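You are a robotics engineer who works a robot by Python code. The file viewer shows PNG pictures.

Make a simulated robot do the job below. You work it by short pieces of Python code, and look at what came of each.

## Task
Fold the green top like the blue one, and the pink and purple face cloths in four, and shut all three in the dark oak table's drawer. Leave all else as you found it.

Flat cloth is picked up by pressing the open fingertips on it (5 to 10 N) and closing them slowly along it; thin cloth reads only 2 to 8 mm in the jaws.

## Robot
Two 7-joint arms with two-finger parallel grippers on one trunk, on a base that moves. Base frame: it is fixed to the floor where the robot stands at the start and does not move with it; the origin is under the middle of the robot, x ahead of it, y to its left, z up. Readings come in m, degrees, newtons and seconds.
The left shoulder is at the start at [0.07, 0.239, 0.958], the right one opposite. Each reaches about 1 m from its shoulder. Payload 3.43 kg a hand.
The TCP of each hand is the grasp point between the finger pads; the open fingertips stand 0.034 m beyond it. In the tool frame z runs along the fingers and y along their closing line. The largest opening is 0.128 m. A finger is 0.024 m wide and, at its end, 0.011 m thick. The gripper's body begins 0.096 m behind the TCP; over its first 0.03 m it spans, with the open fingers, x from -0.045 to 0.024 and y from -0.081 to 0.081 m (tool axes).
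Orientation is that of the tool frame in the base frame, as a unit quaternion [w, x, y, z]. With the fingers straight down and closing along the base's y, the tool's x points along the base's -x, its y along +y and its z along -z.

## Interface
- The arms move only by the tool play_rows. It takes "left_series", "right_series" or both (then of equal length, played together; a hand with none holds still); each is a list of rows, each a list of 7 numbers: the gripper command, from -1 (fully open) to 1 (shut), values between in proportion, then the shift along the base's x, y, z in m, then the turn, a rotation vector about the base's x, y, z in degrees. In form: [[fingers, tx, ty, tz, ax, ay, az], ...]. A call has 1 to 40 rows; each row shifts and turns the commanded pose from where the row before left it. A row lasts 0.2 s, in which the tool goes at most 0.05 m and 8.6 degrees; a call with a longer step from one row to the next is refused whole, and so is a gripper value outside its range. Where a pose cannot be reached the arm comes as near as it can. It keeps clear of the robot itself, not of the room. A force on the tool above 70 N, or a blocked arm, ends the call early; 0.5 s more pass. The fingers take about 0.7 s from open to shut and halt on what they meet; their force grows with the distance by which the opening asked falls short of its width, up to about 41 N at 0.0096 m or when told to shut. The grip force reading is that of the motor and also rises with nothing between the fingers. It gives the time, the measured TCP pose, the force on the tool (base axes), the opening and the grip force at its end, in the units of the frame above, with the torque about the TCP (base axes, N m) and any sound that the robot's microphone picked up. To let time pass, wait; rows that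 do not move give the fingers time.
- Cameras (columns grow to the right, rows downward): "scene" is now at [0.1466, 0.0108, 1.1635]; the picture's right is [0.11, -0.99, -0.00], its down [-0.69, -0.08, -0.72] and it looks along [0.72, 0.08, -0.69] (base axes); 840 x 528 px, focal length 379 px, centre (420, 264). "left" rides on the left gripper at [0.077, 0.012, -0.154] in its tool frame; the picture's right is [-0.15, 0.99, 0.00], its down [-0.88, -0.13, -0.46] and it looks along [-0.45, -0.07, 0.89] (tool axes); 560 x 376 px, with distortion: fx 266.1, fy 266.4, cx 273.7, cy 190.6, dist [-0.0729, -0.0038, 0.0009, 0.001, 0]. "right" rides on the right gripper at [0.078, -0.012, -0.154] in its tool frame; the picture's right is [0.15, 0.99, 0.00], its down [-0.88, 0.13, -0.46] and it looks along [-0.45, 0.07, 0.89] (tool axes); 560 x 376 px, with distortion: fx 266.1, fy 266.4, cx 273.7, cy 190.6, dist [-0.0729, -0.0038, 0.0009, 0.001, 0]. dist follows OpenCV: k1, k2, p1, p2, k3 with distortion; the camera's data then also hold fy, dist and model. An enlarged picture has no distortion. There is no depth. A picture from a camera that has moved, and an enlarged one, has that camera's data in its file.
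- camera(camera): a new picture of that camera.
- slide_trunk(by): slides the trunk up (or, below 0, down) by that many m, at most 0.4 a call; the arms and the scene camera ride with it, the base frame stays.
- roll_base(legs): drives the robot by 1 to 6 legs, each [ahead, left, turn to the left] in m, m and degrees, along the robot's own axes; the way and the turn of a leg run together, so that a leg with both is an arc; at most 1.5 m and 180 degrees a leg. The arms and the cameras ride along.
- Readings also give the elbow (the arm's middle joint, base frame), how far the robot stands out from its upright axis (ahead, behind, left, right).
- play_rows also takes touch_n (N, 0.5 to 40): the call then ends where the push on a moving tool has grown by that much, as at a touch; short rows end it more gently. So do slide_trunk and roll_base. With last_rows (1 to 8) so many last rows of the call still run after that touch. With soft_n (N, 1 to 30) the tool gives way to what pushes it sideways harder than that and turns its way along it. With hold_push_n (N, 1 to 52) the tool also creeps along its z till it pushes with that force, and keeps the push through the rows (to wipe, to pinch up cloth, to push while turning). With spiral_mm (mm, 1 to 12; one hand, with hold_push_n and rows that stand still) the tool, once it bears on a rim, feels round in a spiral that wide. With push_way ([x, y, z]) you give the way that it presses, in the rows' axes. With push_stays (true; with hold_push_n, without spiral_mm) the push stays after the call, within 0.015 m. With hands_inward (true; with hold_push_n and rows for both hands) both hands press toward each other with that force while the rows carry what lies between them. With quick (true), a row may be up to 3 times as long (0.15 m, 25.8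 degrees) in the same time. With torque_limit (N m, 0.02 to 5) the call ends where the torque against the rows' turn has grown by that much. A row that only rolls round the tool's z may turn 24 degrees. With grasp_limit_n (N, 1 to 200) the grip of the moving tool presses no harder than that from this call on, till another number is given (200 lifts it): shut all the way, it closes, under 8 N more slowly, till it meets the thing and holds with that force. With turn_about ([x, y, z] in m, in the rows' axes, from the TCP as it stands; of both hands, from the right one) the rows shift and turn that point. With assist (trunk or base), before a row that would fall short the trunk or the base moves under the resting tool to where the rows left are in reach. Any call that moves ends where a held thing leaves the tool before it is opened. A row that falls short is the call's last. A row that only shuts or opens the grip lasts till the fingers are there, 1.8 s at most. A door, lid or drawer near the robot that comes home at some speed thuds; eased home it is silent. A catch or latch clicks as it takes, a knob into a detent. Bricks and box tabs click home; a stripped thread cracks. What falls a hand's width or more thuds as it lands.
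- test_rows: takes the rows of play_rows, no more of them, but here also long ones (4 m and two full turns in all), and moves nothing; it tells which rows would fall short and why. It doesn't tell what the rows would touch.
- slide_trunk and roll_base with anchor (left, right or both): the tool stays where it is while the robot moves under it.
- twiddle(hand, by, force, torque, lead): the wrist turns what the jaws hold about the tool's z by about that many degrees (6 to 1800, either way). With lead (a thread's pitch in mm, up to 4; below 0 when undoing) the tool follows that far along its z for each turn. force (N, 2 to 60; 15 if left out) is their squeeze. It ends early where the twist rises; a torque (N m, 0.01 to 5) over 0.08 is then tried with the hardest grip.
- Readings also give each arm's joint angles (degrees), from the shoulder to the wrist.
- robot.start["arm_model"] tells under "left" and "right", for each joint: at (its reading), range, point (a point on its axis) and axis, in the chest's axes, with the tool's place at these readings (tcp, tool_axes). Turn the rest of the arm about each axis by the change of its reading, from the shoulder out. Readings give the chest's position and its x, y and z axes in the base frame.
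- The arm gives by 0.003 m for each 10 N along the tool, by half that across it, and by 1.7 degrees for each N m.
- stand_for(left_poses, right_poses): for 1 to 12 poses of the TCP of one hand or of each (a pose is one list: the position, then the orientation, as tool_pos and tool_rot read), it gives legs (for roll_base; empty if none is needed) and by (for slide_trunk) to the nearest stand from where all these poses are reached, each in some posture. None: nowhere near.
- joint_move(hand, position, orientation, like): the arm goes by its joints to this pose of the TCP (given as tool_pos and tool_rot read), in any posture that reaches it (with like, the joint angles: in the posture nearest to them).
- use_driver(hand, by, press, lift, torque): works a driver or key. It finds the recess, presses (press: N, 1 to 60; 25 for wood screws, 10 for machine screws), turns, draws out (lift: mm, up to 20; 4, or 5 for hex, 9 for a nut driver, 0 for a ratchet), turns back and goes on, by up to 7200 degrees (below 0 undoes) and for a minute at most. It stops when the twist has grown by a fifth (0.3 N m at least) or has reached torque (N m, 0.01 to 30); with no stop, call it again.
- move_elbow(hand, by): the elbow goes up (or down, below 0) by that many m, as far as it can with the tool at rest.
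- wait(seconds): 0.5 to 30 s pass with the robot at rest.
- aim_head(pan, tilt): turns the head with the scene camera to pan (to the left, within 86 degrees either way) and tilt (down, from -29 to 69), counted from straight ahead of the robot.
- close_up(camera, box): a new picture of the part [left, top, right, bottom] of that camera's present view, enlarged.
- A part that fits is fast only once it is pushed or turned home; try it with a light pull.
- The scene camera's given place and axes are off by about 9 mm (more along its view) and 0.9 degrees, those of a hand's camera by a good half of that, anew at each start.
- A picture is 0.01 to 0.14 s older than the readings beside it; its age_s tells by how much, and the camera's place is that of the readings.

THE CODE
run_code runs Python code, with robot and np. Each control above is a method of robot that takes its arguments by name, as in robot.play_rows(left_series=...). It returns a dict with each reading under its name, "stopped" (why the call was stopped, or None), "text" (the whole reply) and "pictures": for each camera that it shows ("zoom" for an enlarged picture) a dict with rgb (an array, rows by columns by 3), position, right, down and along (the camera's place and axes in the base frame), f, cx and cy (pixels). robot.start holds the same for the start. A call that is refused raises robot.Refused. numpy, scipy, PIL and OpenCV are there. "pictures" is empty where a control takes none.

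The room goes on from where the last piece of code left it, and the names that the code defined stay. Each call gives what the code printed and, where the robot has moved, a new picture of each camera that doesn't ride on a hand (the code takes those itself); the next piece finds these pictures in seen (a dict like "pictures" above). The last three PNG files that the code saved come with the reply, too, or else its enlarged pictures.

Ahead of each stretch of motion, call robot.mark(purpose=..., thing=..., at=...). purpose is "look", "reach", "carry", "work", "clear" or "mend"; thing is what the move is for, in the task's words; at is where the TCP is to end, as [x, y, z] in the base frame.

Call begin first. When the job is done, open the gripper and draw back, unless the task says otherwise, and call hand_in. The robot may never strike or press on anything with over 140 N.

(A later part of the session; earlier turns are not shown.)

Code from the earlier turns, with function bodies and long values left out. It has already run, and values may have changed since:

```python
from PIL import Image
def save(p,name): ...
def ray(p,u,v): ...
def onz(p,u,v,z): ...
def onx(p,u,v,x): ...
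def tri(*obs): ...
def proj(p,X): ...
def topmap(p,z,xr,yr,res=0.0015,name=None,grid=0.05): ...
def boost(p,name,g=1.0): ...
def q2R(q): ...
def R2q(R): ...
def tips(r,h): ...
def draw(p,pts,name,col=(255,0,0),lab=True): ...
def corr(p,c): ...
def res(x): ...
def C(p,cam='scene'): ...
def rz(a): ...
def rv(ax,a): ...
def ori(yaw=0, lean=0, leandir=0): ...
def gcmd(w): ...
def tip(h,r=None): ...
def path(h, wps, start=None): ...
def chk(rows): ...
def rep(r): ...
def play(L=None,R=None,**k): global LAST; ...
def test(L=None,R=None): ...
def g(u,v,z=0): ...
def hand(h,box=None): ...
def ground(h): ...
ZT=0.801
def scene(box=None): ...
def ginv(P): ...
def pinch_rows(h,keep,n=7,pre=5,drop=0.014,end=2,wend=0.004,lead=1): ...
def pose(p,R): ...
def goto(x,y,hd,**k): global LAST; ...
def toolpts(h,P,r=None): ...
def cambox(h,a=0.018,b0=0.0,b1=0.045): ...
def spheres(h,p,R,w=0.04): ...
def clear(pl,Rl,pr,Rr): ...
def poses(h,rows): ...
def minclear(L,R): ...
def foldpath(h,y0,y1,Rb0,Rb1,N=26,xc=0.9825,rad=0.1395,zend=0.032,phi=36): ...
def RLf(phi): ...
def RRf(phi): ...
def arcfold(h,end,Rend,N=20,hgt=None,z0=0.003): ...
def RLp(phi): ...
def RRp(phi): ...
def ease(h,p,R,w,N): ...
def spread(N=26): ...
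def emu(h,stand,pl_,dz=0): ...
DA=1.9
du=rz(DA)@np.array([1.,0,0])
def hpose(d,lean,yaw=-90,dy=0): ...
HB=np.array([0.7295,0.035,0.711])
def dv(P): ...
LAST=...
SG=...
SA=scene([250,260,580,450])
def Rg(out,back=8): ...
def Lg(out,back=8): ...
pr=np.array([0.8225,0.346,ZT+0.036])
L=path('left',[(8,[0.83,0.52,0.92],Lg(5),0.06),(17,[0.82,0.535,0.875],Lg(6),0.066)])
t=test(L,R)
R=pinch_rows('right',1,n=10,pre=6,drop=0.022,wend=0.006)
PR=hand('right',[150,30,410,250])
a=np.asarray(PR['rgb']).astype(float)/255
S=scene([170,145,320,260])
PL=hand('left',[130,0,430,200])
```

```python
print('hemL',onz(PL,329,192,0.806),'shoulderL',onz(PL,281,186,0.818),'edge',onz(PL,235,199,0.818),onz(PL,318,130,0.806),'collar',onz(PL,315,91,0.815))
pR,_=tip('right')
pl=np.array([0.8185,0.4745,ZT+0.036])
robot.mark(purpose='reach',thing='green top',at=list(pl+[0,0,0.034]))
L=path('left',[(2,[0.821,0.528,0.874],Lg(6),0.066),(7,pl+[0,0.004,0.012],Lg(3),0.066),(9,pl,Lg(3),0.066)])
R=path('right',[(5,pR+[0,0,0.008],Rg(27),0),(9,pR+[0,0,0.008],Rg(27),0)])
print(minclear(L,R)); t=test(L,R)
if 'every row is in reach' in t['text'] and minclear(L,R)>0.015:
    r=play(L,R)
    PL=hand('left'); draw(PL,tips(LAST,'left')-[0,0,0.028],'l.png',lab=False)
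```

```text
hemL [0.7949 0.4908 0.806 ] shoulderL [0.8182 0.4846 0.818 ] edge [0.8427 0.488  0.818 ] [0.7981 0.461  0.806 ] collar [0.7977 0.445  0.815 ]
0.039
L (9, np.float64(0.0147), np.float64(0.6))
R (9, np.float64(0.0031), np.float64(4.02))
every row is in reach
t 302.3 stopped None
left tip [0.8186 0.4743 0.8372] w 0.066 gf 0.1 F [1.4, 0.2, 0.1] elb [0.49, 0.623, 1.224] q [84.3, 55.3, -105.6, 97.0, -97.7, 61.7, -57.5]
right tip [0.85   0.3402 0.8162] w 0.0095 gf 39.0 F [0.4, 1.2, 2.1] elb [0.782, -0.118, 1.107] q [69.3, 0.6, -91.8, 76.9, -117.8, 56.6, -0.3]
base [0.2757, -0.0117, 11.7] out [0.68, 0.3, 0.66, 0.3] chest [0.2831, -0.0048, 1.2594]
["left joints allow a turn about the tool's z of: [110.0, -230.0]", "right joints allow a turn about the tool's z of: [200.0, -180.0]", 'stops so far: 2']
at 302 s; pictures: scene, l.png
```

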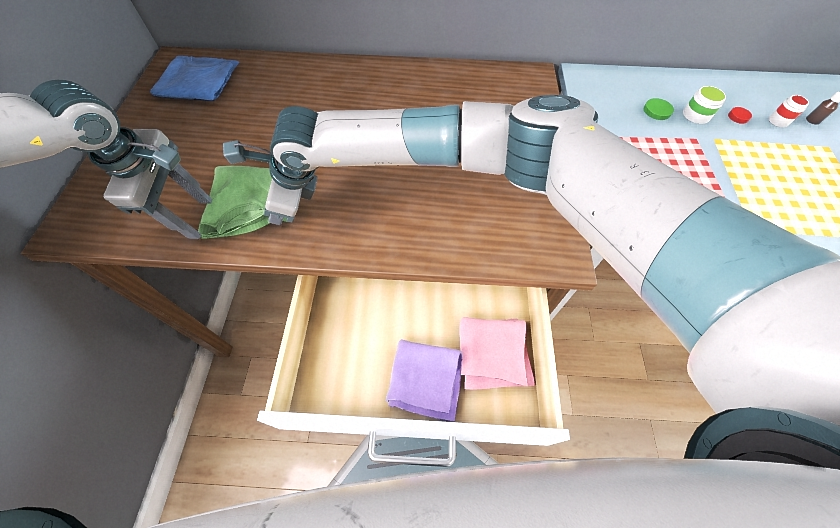

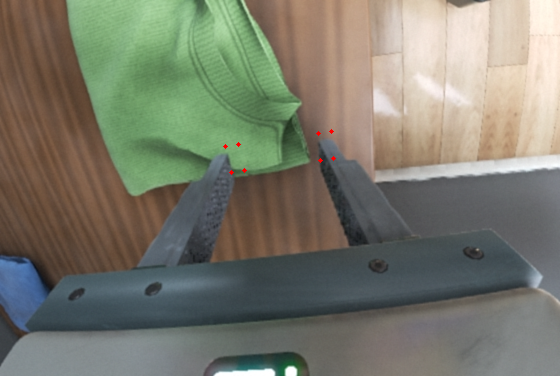

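```python
L=pinch_rows('left',-1,n=10,pre=6,drop=0.022,wend=0.006); L[0][2]=-0.001
print(minclear(L,None))
robot.mark(purpose='reach',thing='green top',at=[0.845,0.475,0.843])
r=play(L,None,hold_push_n=7)
PL=hand('left',[150,30,410,250]); save(PL,'l.png')
S=scene([170,145,320,260]); save(S,'s.png')
```

```text
0.035
t 306.5 stopped None
left tip [0.8501 0.4734 0.8087] w 0.0086 gf 33.4 F [-1.5, 0.8, 7.0] elb [0.517, 0.605, 1.205] q [81.0, 50.7, -104.6, 88.9, -96.9, 59.4, -60.9]
right tip [0.8497 0.3403 0.8163] w 0.0095 gf 39.3 F [0.3, 1.6, 2.0] elb [0.782, -0.117, 1.107] q [69.2, 0.5, -91.8, 76.7, -117.8, 56.5, -0.4]
base [0.2757, -0.0117, 11.7] out [0.71, 0.3, 0.63, 0.3] chest [0.2824, -0.0054, 1.2594]
["left joints allow a turn about the tool's z of: [110.0, -230.0]", 'stops so far: 2']
at 307 s; pictures: scene, l.png, s.png
```

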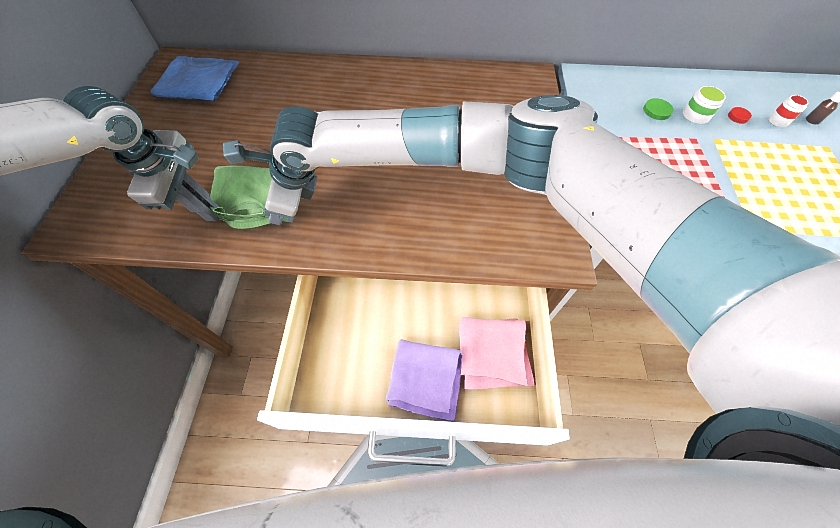

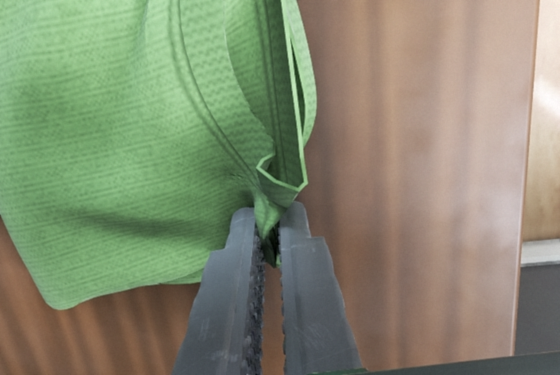

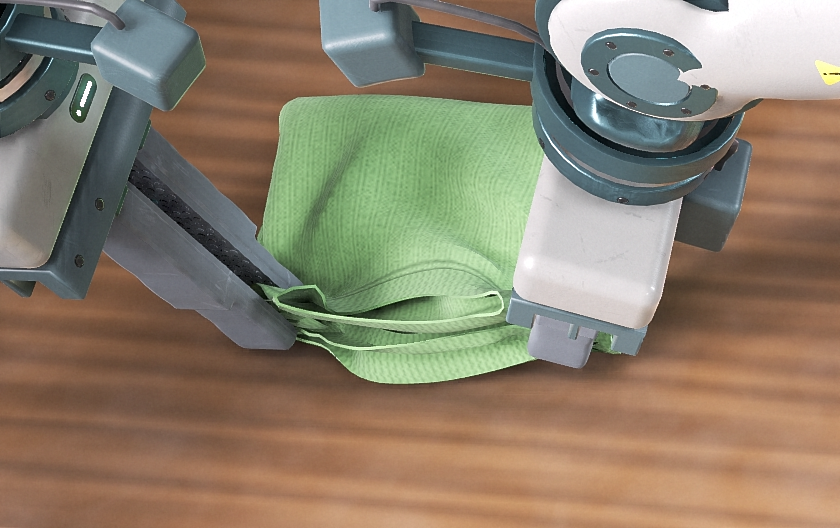

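```python
def two(wps,sp=0.133):
    L=path('left',[(n,[x,y,z],Lg(2,b),w) for n,x,y,z,b,w in wps])
    R=path('right',[(n,[x,y-sp,z+0.002],Rg(26,b),w) for n,x,y,z,b,w in wps])
    return L,R
robot.mark(purpose='carry',thing='green top',at=[0.61,0.238,0.72])
L,R=two([(5,0.86,0.472,0.86,12,0),(10,0.86,0.45,0.95,16,0),(18,0.73,0.27,0.96,16,0),(24,0.705,0.232,0.84,16,0)])
print(minclear(L,R)); t=test(L,R)
if 'every row is in reach' in t['text'] and minclear(L,R)>0.015:
    r=play(L,R)
    PL=hand('left'); PR=hand('right'); save(PL,'l.png'); save(PR,'r.png')
```

```text
0.028
L (24, np.float64(0.0371), np.float64(0.8))
R (24, np.float64(0.0371), np.float64(0.85))
every row is in reach
t 312.6 stopped None
left tip [0.7044 0.2314 0.8373] w 0.0084 gf 32.1 F [0.8, 0.8, -0.6] elb [0.573, 0.561, 1.18] q [78.7, 40.9, -108.3, 134.4, -130.8, 76.1, 0.0]
right tip [0.7051 0.0978 0.8416] w 0.0095 gf 39.1 F [0.4, 1.2, 0.0] elb [0.779, -0.328, 1.091] q [65.5, 28.6, -99.6, 134.6, -146.3, 75.3, 28.0]
base [0.2758, -0.0117, 11.7] out [0.51, 0.3, 0.58, 0.49] chest [0.2828, -0.0067, 1.2577]
["left joints allow a turn about the tool's z of: [200.0, -210.0]", "right joints allow a turn about the tool's z of: [210.0, -250.0]", 'stops so far: 2']
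at 313 s; pictures: scene, l.png, r.png
```

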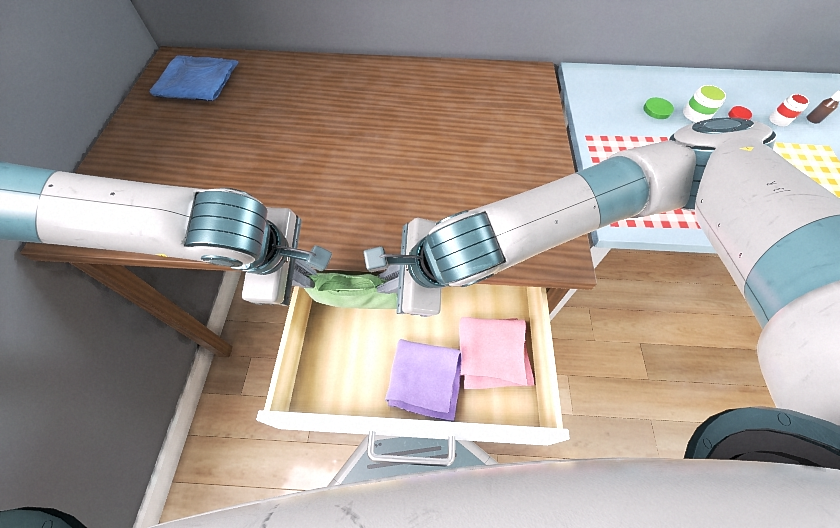

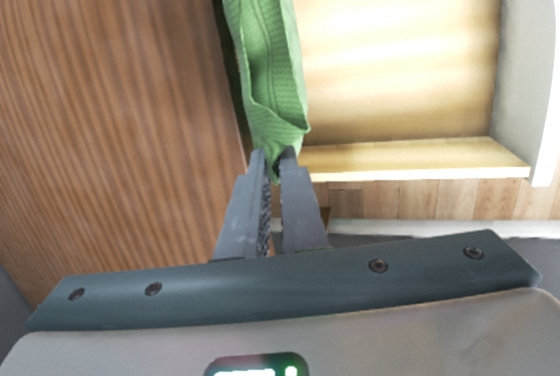

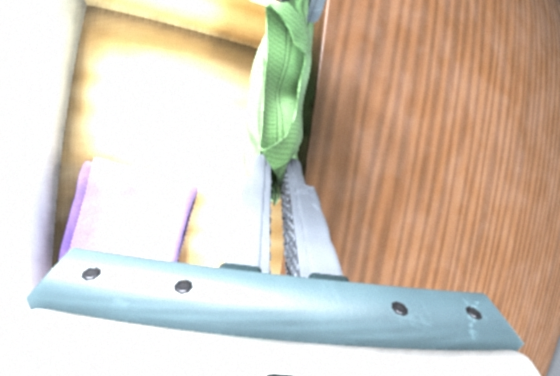

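```python
L,R=two([(3,0.718,0.235,0.808,16,0),(6,0.703,0.236,0.782,16,0),(10,0.665,0.236,0.748,15,0),(14,0.634,0.236,0.712,13,0),(18,0.616,0.236,0.684,11,0)])
print(minclear(L,R)); t=test(L,R)
if 'every row is in reach' in t['text'] and minclear(L,R)>0.015:
    r=play(L,R)
    PL=hand('left'); PR=hand('right'); save(PL,'l.png'); save(PR,'r.png')
    S=scene([270,260,450,420]); save(S,'s.png')
```

```text
0.027
L (18, np.float64(0.0134), np.float64(0.5))
R (18, np.float64(0.0135), np.float64(0.5))
every row is in reach
t 317.6 stopped None
left tip [0.6161 0.2359 0.6838] w 0.0084 gf 32.6 F [0.5, 0.1, 0.0] elb [0.528, 0.557, 1.08] q [61.1, 41.4, -116.7, 127.5, -149.6, 69.0, 2.7]
right tip [0.6158 0.1035 0.6856] w 0.0095 gf 38.7 F [0.3, 1.3, 1.3] elb [0.66, -0.341, 0.938] q [36.7, 27.0, -95.0, 123.1, -164.4, 71.2, 18.0]
base [0.2757, -0.0117, 11.7] out [0.44, 0.3, 0.58, 0.47] chest [0.2818, -0.0068, 1.2568]
["left joints allow a turn about the tool's z of: [200.0, -230.0]", "right joints allow a turn about the tool's z of: [170.0, -190.0]", 'stops so far: 2']
at 318 s; pictures: scene, l.png, r.png, s.png
```

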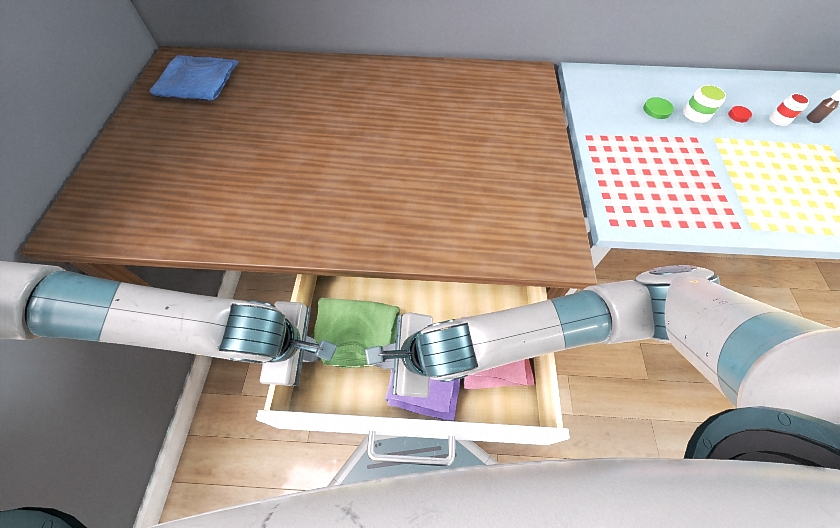

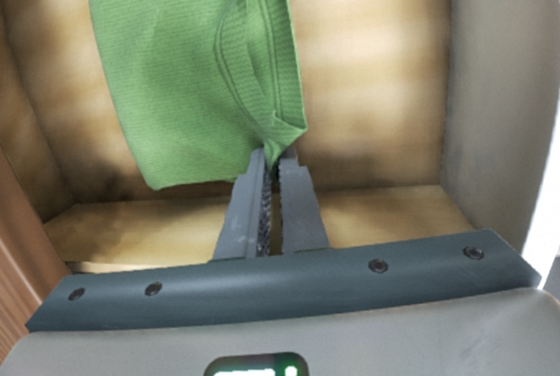

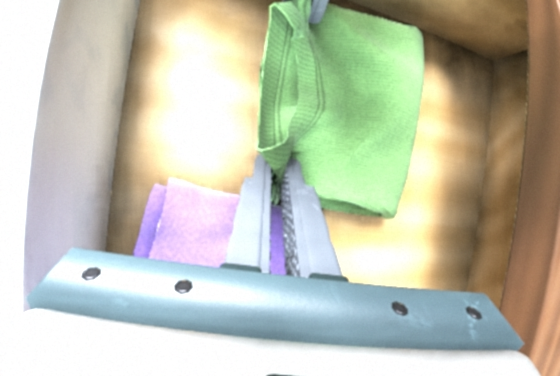

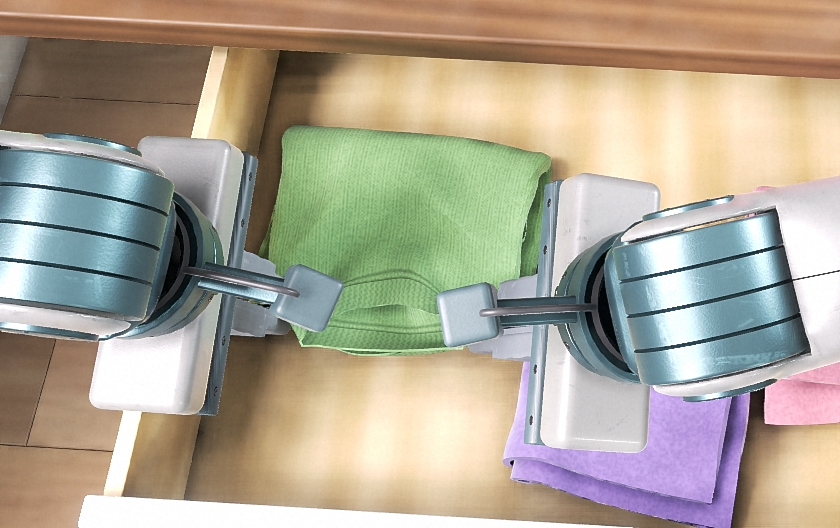

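```python
robot.mark(purpose='clear',thing='green top',at=[0.58,0.25,0.9])
wl=[(1,0.613,0.236,0.684,10,0.008),(5,0.596,0.236,0.687,8,0.045),(7,0.586,0.236,0.691,6,0.045),(10,0.562,0.236,0.695,3,0.04),(13,0.562,0.236,0.74,2,0.04)]
L=path('left',[(n,[x,y,z],Lg(2,b),w) for n,x,y,z,b,w in wl]+[(17,[0.60,0.25,0.83],Lg(2,2),0.04),(23,[0.74,0.33,0.93],Lg(2,2),0.04)])
R=path('right',[(n,[x,y-0.133,z+0.002],Rg(26,b),w) for n,x,y,z,b,w in wl]+[(17,[0.58,0.06,0.82],Rg(20,2),0.04),(23,[0.62,-0.10,0.87],Rg(6,2),0.034)])
print(minclear(L,R)); t=test(L,R)
if 'every row is in reach' in t['text'] and minclear(L,R)>0.015:
    r=play(L,R)
    PL=hand('left'); PR=hand('right'); save(PR,'r.png')
    S=scene([270,270,450,420]); save(S,'s.png')
```

```text
0.027
L (23, np.float64(0.0383), np.float64(1.04))
R (23, np.float64(0.0346), np.float64(2.33))
right hand would fall short: row 19, 20, 21, 22, 23 (row 19: joint 4 at its end (1 is at the shoulder); short by 0.023 m and 2.0 degrees; the last pose is in reach with the trunk moved by 0.1 m; with assist the robot looks for a place from which the rows are in reach)
at 318 s; pictures: scene
```

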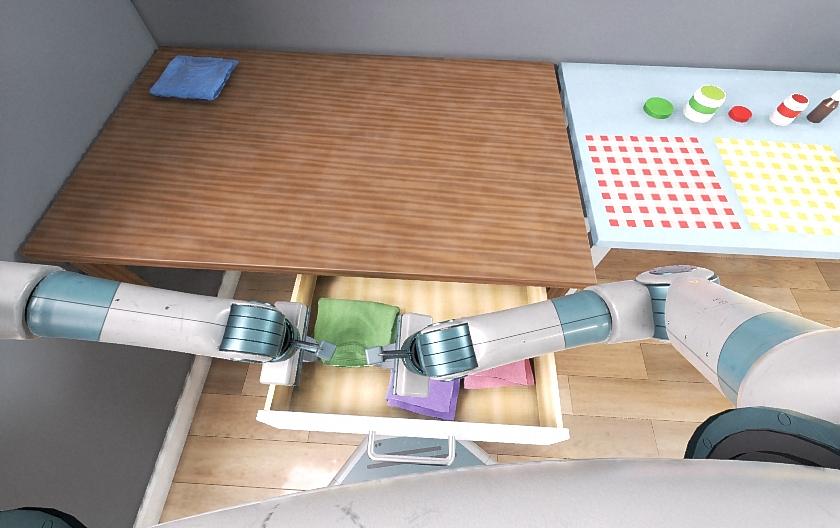

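```python
R=path('right',[(n,[x,y-0.133,z+0.002],Rg(26,b),w) for n,x,y,z,b,w in wl]+[(17,[0.59,0.07,0.82],Rg(19,2),0.04),(23,[0.67,0.0,0.86],Rg(6,0),0.034)])
print(minclear(L,R)); t=test(L,R)
if 'every row is in reach' in t['text'] and minclear(L,R)>0.015:
    r=play(L,R)
    PL=hand('left'); PR=hand('right'); save(PR,'r.png')
    S=scene([270,270,450,420]); save(S,'s.png')
```

```text
0.026
L (23, np.float64(0.0383), np.float64(1.04))
R (23, np.float64(0.0251), np.float64(2.19))
every row is in reach
t 322.9 stopped None
left tip [0.7399 0.3303 0.9308] w 0.0418 gf 0.1 F [0.4, 0.6, -1.1] elb [0.526, 0.604, 1.265] q [92.9, 50.1, -103.1, 120.7, -95.1, 76.8, -30.1]
right tip [0.6708 0.0011 0.8604] w 0.033 gf 0.0 F [-0.1, 0.3, 0.6] elb [0.758, -0.347, 1.059] q [58.0, 30.7, -79.2, 135.7, -116.4, 98.7, 19.8]
base [0.2757, -0.0117, 11.7] out [0.59, 0.3, 0.62, 0.5] chest [0.2827, -0.0066, 1.257]
["left joints allow a turn about the tool's z of: [140.0, -200.0]", "right joints allow a turn about the tool's z of: [160.0, -230.0]", 'stops so far: 2']
at 323 s; pictures: scene, r.png, s.png
```

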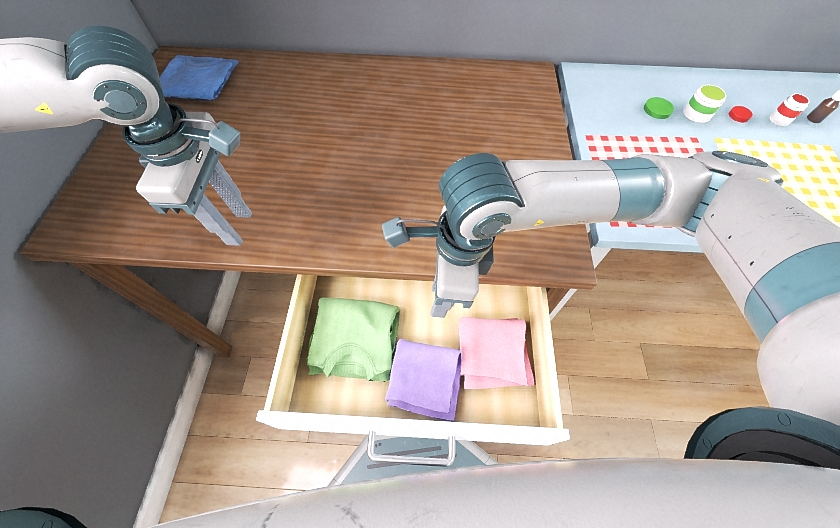

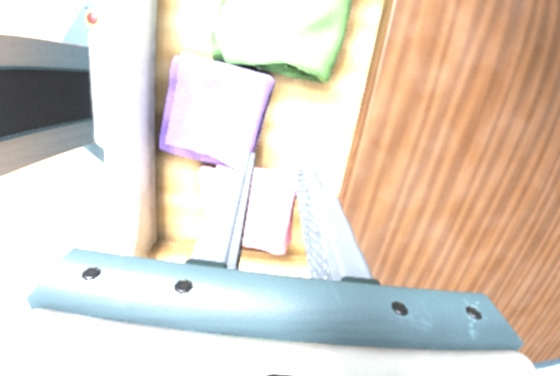

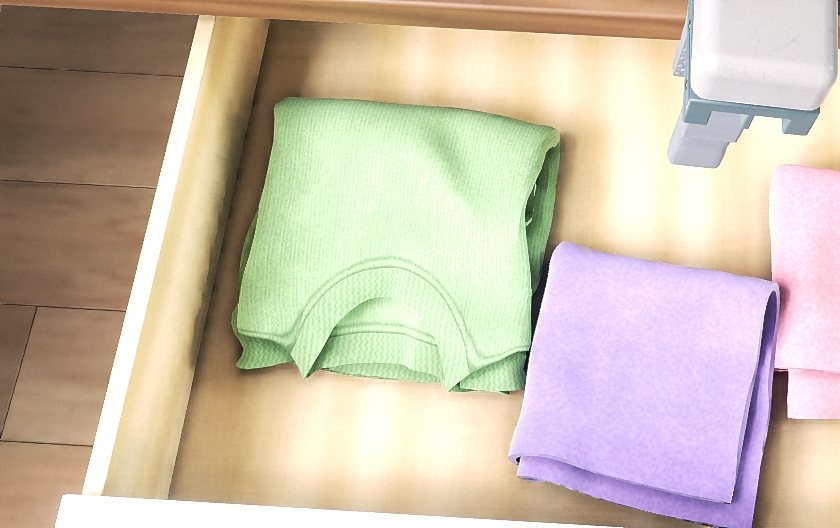

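```python
SA=scene([290,280,550,430]); topmap(SA,0.675,(0.48,0.80),(-0.23,0.29),res=0.0006,name='m.png',grid=0.05);
Z=scene([300,330,400,395]); save(Z,'s.png')
PL=hand('left',[300,0,560,175]); save(PL,'l.png')
```

```text
at 323 s; pictures: m.png, s.png, l.png
```

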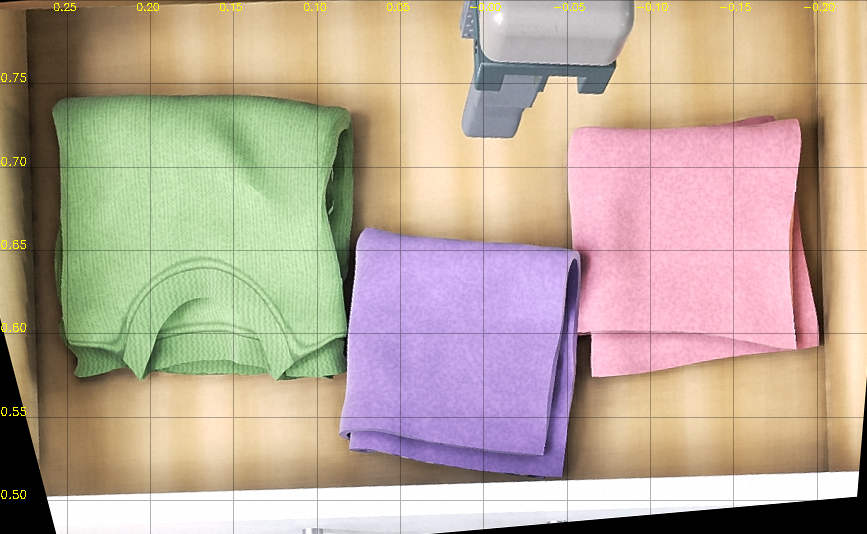

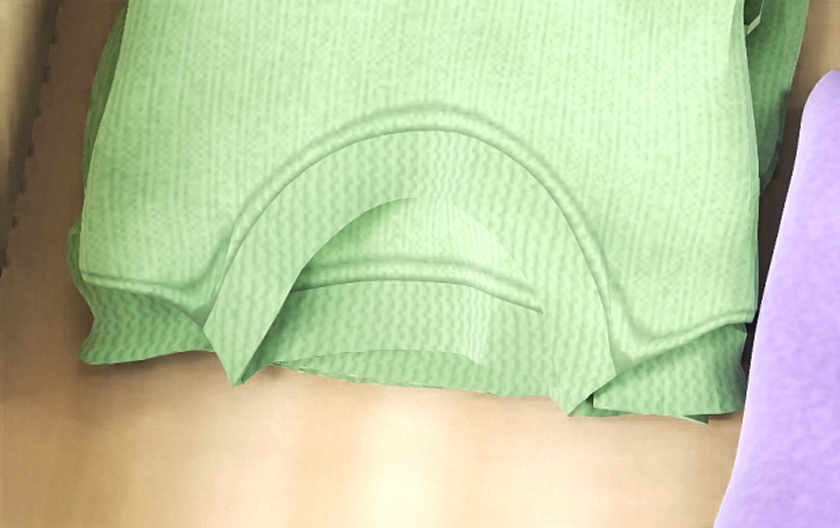

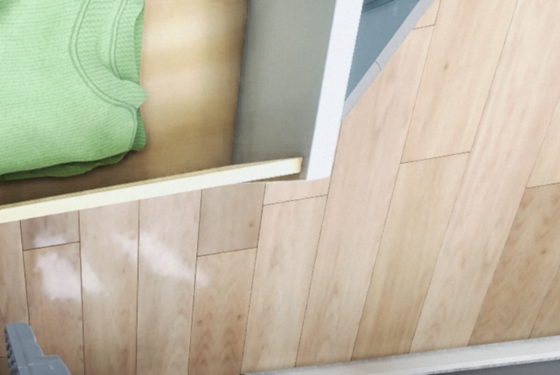

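```python
def ppose(d,lean=20):
    R=ori(-90+DA,lean,180+DA); n=R[:,1]
    return HB-du*d-n*0.017+R[:,2]*0.016,R
p1,Rp=ppose(0.305)
robot.mark(purpose='reach',thing='drawer',at=list(p1-Rp[:,2]*0.034))
r=goto(0.14,-0.012,11.7)
R=path('right',[(7,[0.415,0.02,0.80],ori(-88,10,182),0.0),(10,p1+[-0.008,0,0.045],ori(-88,16,182),0.0),(13,p1,Rp,0.0)])
t=test(None,R)
if 'every row is in reach' in t['text']:
    r=play(None,R)
    PR=hand('right'); draw(PR,np.array([HB-du*0.29]),'r.png')
```

```text
t 325.0 stopped None
left tip [0.6065 0.3301 0.9302] w 0.0418 gf 0.1 F [0.2, 0.8, -0.9] elb [0.392, 0.604, 1.265] q [92.9, 50.1, -103.2, 120.7, -95.2, 76.8, -29.9]
right tip [0.537  0.0006 0.8603] w 0.033 gf 0.1 F [-0.3, 0.0, 0.5] elb [0.624, -0.347, 1.059] q [58.1, 30.7, -79.2, 135.7, -116.4, 98.8, 19.9]
base [0.1431, -0.0062, 12.2] out [0.59, 0.3, 0.62, 0.5] chest [0.1492, -0.0068, 1.257]
['stops so far: 2']
R (13, np.float64(0.0277), np.float64(2.0))
every row is in reach
t 328.0 stopped None
left tip [0.606  0.3305 0.9305] w 0.0418 gf 0.0 F [0.3, 0.7, -0.8] elb [0.393, 0.603, 1.265] q [92.9, 50.0, -103.2, 120.7, -95.3, 76.8, -29.9]
right tip [0.4133 0.025  0.6902] w 0.0 gf 31.9 F [0.0, 0.6, -0.3] elb [0.605, -0.145, 1.013] q [58.0, 1.8, -131.1, 127.8, -150.3, 100.6, 61.5]
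base [0.1432, -0.0062, 12.2] out [0.59, 0.3, 0.62, 0.31] chest [0.1481, -0.0059, 1.2575]
["right joints allow a turn about the tool's z of: [130.0, -250.0]", 'stops so far: 2']
at 328 s; pictures: scene, r.png
```

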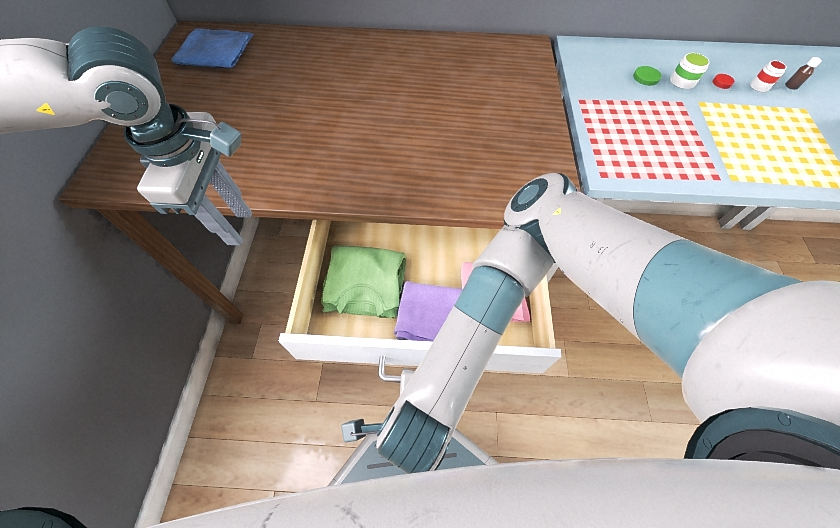

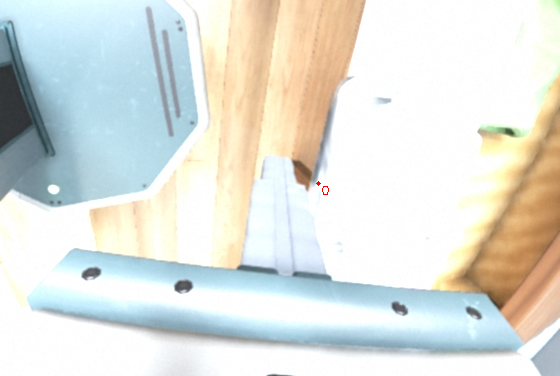

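```python
pe,_=ppose(0.0)
robot.mark(purpose='work',thing='drawer',at=list(pe-Rp[:,2]*0.034))
st=[0.005,0.007,0.007,0.009,0.012]+[0.016]*13+[0.014,0.011,0.008]
print(sum(st))
R=[[1,float(du[0]*s),float(du[1]*s),0,0,0,0] for s in st]; t=test(None,R)
if 'every row is in reach' in t['text']:
    r=play(None,R)
    if r['stopped'] is None:
        R=[[1,float(du[0]*0.003),float(du[1]*0.003),0,0,0,0]]*13
        r=play(None,R,touch_n=9)
    print(pe)
    PR=hand('right'); save(PR,'r.png')
    S=scene([280,190,580,310]); save(S,'s.png')
```

```text
0.281
R (21, np.float64(0.016), np.float64(0.0))
every row is in reach
t 332.7 stopped None
left tip [0.6062 0.3305 0.9304] w 0.0418 gf 0.0 F [0.0, 0.6, -1.0] elb [0.392, 0.604, 1.265] q [93.0, 50.1, -103.1, 120.9, -95.2, 76.9, -29.8]
right tip [0.6939 0.0335 0.6886] w 0.0 gf 31.9 F [-3.0, 0.3, -6.5] elb [0.677, -0.232, 1.144] q [77.2, 15.6, -126.6, 104.2, -136.3, 65.1, 31.0]
base [0.1432, -0.0062, 12.2] out [0.59, 0.3, 0.62, 0.4] chest [0.1494, -0.0062, 1.2563]
["right joints allow a turn about the tool's z of: [190.0, -220.0]", 'stops so far: 2']
t 335.7 stopped stopped in row 13 (right hand): the force on the tool changed by as much as was asked; the commanded pose now lies on the row's line, as far along as the tool got
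left tip [0.606  0.3304 0.9302] w 0.0418 gf 0.2 F [0.2, 0.5, -0.2] elb [0.392, 0.604, 1.266] q [92.9, 50.1, -103.2, 120.8, -95.3, 76.8, -29.9]
right tip [0.721  0.0342 0.6887] w 0.0 gf 31.6 F [-4.5, 0.1, -2.2] elb [0.679, -0.233, 1.152] q [78.0, 15.7, -126.6, 100.2, -134.0, 61.7, 27.2]
base [0.1433, -0.0062, 12.2] out [0.6, 0.3, 0.62, 0.41] chest [0.1489, -0.0062, 1.2576]
["right joints allow a turn about the tool's z of: [190.0, -210.0]", 'heard: thud', 'stops so far: 2', "stopped in row 13 (right hand): the force on the tool changed by as much as was asked; the commanded pose now lies on the row's line, as far along as the tool got"]
[0.719  0.0347 0.6902]
at 336 s; pictures: scene, r.png, s.png
```

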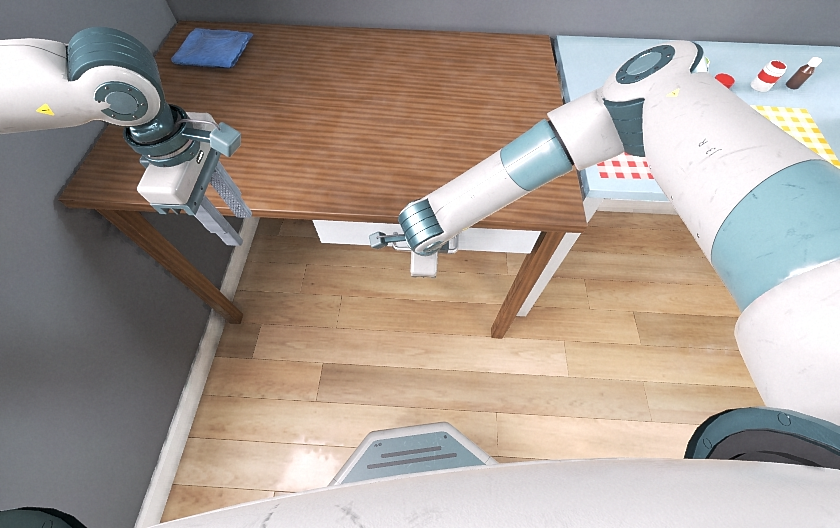

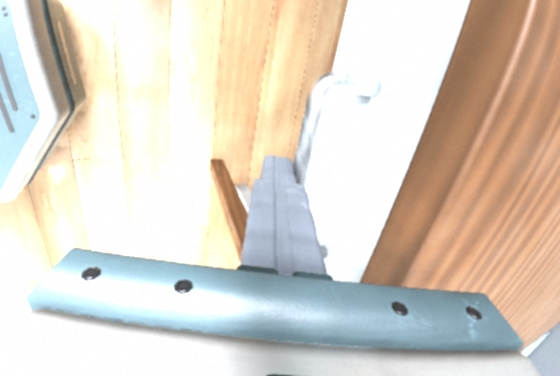

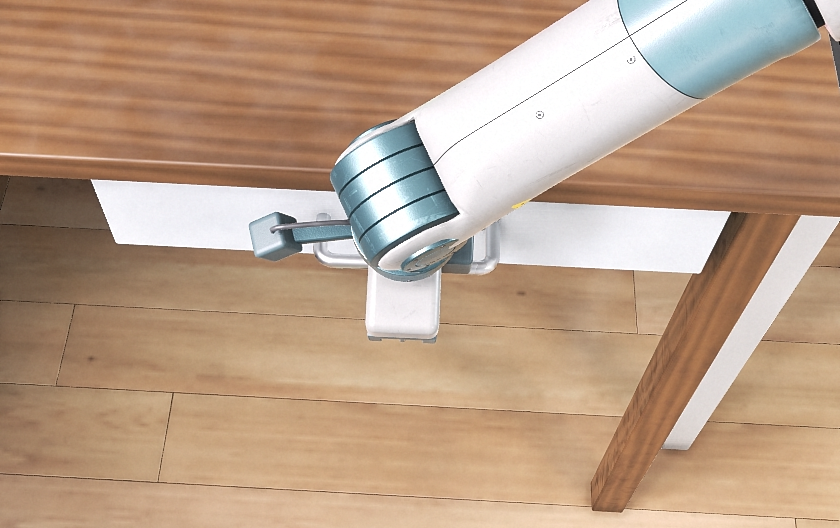

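```python
robot.mark(purpose='clear',thing='drawer',at=[0.60,-0.16,0.92])
p0,R0_=tip('right')
R=path('right',[(3,p0-du*0.03+[0,0,0.008],R0_,0.0),(7,[0.645,-0.02,0.78],ori(-88,12,182),0.05),(13,[0.61,-0.16,0.89],ori(-88,2,182),0.128)])
t=test(None,R)
if 'every row is in reach' in t['text']:
    r=play(None,R)
    S=scene([280,190,580,310]); draw(S,np.array([[0.7629,0.2915,0.6523],[0.7797,-0.2178,0.651],[0.7685,0.1071,0.7094],[0.7729,-0.0334,0.7091]]),'s.png')
    S2=scene([140,10,840,240]); save(S2,'s2.png')
```

```text
R (13, np.float64(0.0333), np.float64(1.91))
every row is in reach
t 338.8 stopped None
left tip [0.6062 0.3297 0.9305] w 0.0418 gf 0.1 F [1.0, 0.4, 0.1] elb [0.392, 0.604, 1.265] q [92.9, 50.1, -103.2, 120.7, -95.3, 76.8, -29.9]
right tip [ 0.6107 -0.1594  0.8914] w 0.128 gf 0.1 F [-0.2, 0.4, 0.2] elb [0.613, -0.472, 1.299] q [101.5, 50.1, -124.1, 136.8, -106.6, 67.4, 8.2]
base [0.1432, -0.0062, 12.2] out [0.59, 0.3, 0.62, 0.63] chest [0.1488, -0.0074, 1.2576]
["right joints allow a turn about the tool's z of: [170.0, -180.0]", 'stops so far: 2']
at 339 s; pictures: scene, s.png, s2.png
```

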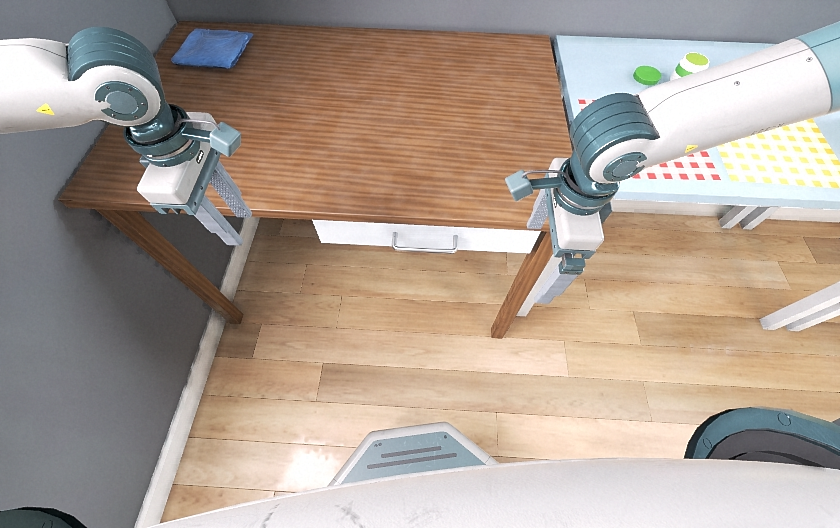

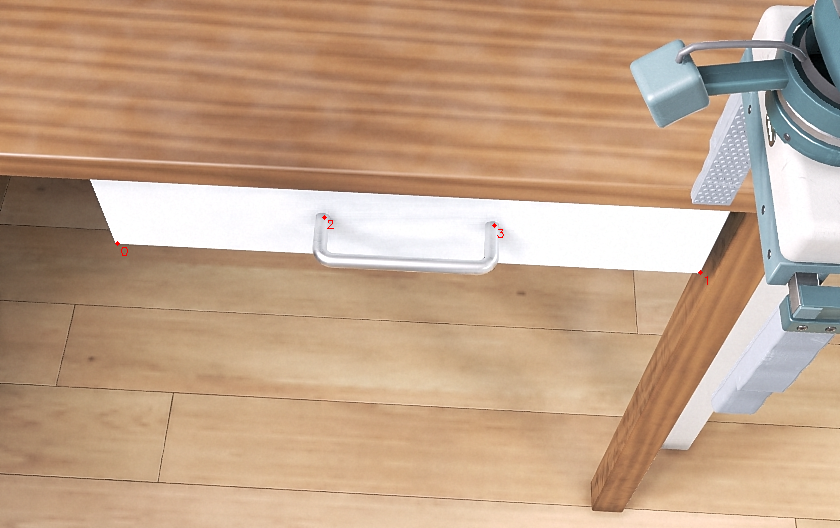

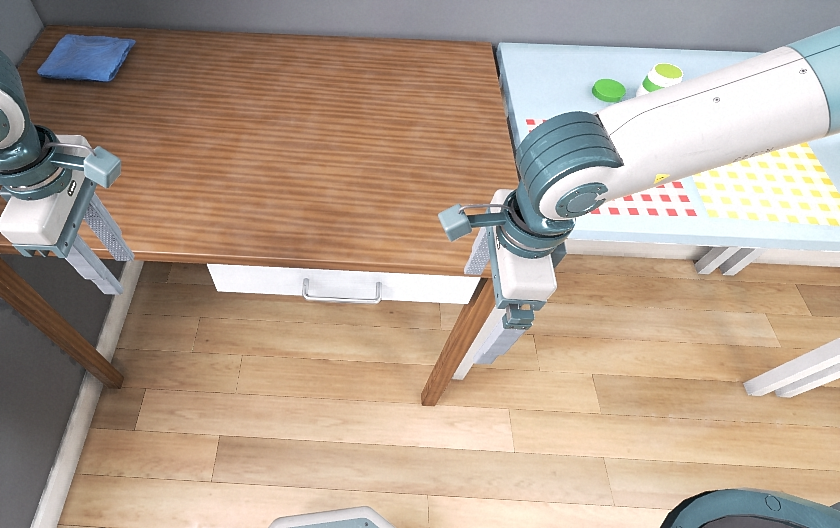

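```python
robot.mark(purpose='clear',thing='green top',at=list(LAST['left_tool_pos']))
r=play([[-1,0,0,0,0,0,0]],None)
```

```text
t 340.0 stopped None
left tip [0.6063 0.33   0.9307] w 0.128 gf 0.0 F [1.1, 1.0, 0.0] elb [0.392, 0.604, 1.266] q [92.9, 50.1, -103.2, 120.6, -95.1, 76.8, -30.1]
right tip [ 0.6106 -0.1596  0.8914] w 0.128 gf 0.0 F [0.0, 0.1, 0.3] elb [0.614, -0.471, 1.2991] q [101.5, 50.0, -124.1, 136.8, -106.6, 67.5, 8.3]
base [0.1432, -0.0062, 12.2] out [0.6, 0.3, 0.62, 0.63] chest [0.1488, -0.0075, 1.2576]
["left joints allow a turn about the tool's z of: [140.0, -200.0]", 'stops so far: 2']
at 340 s; pictures: scene
```

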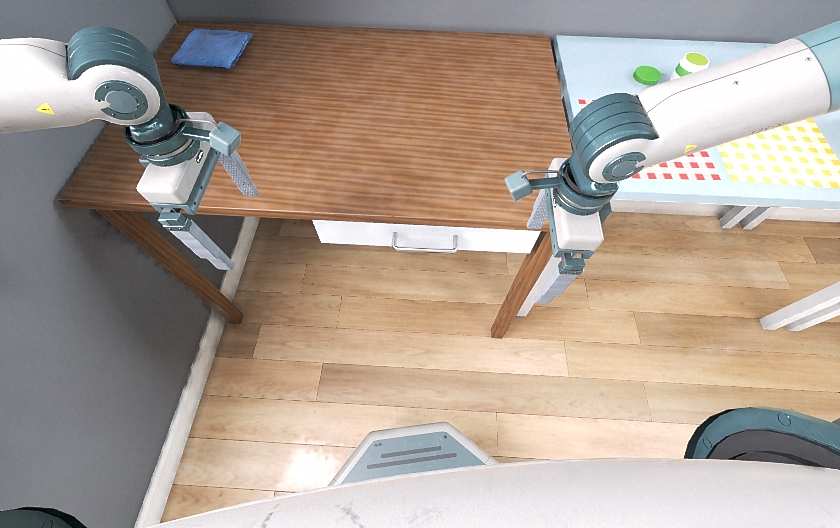

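Request:
hand_in()

```text
Handed in.
```

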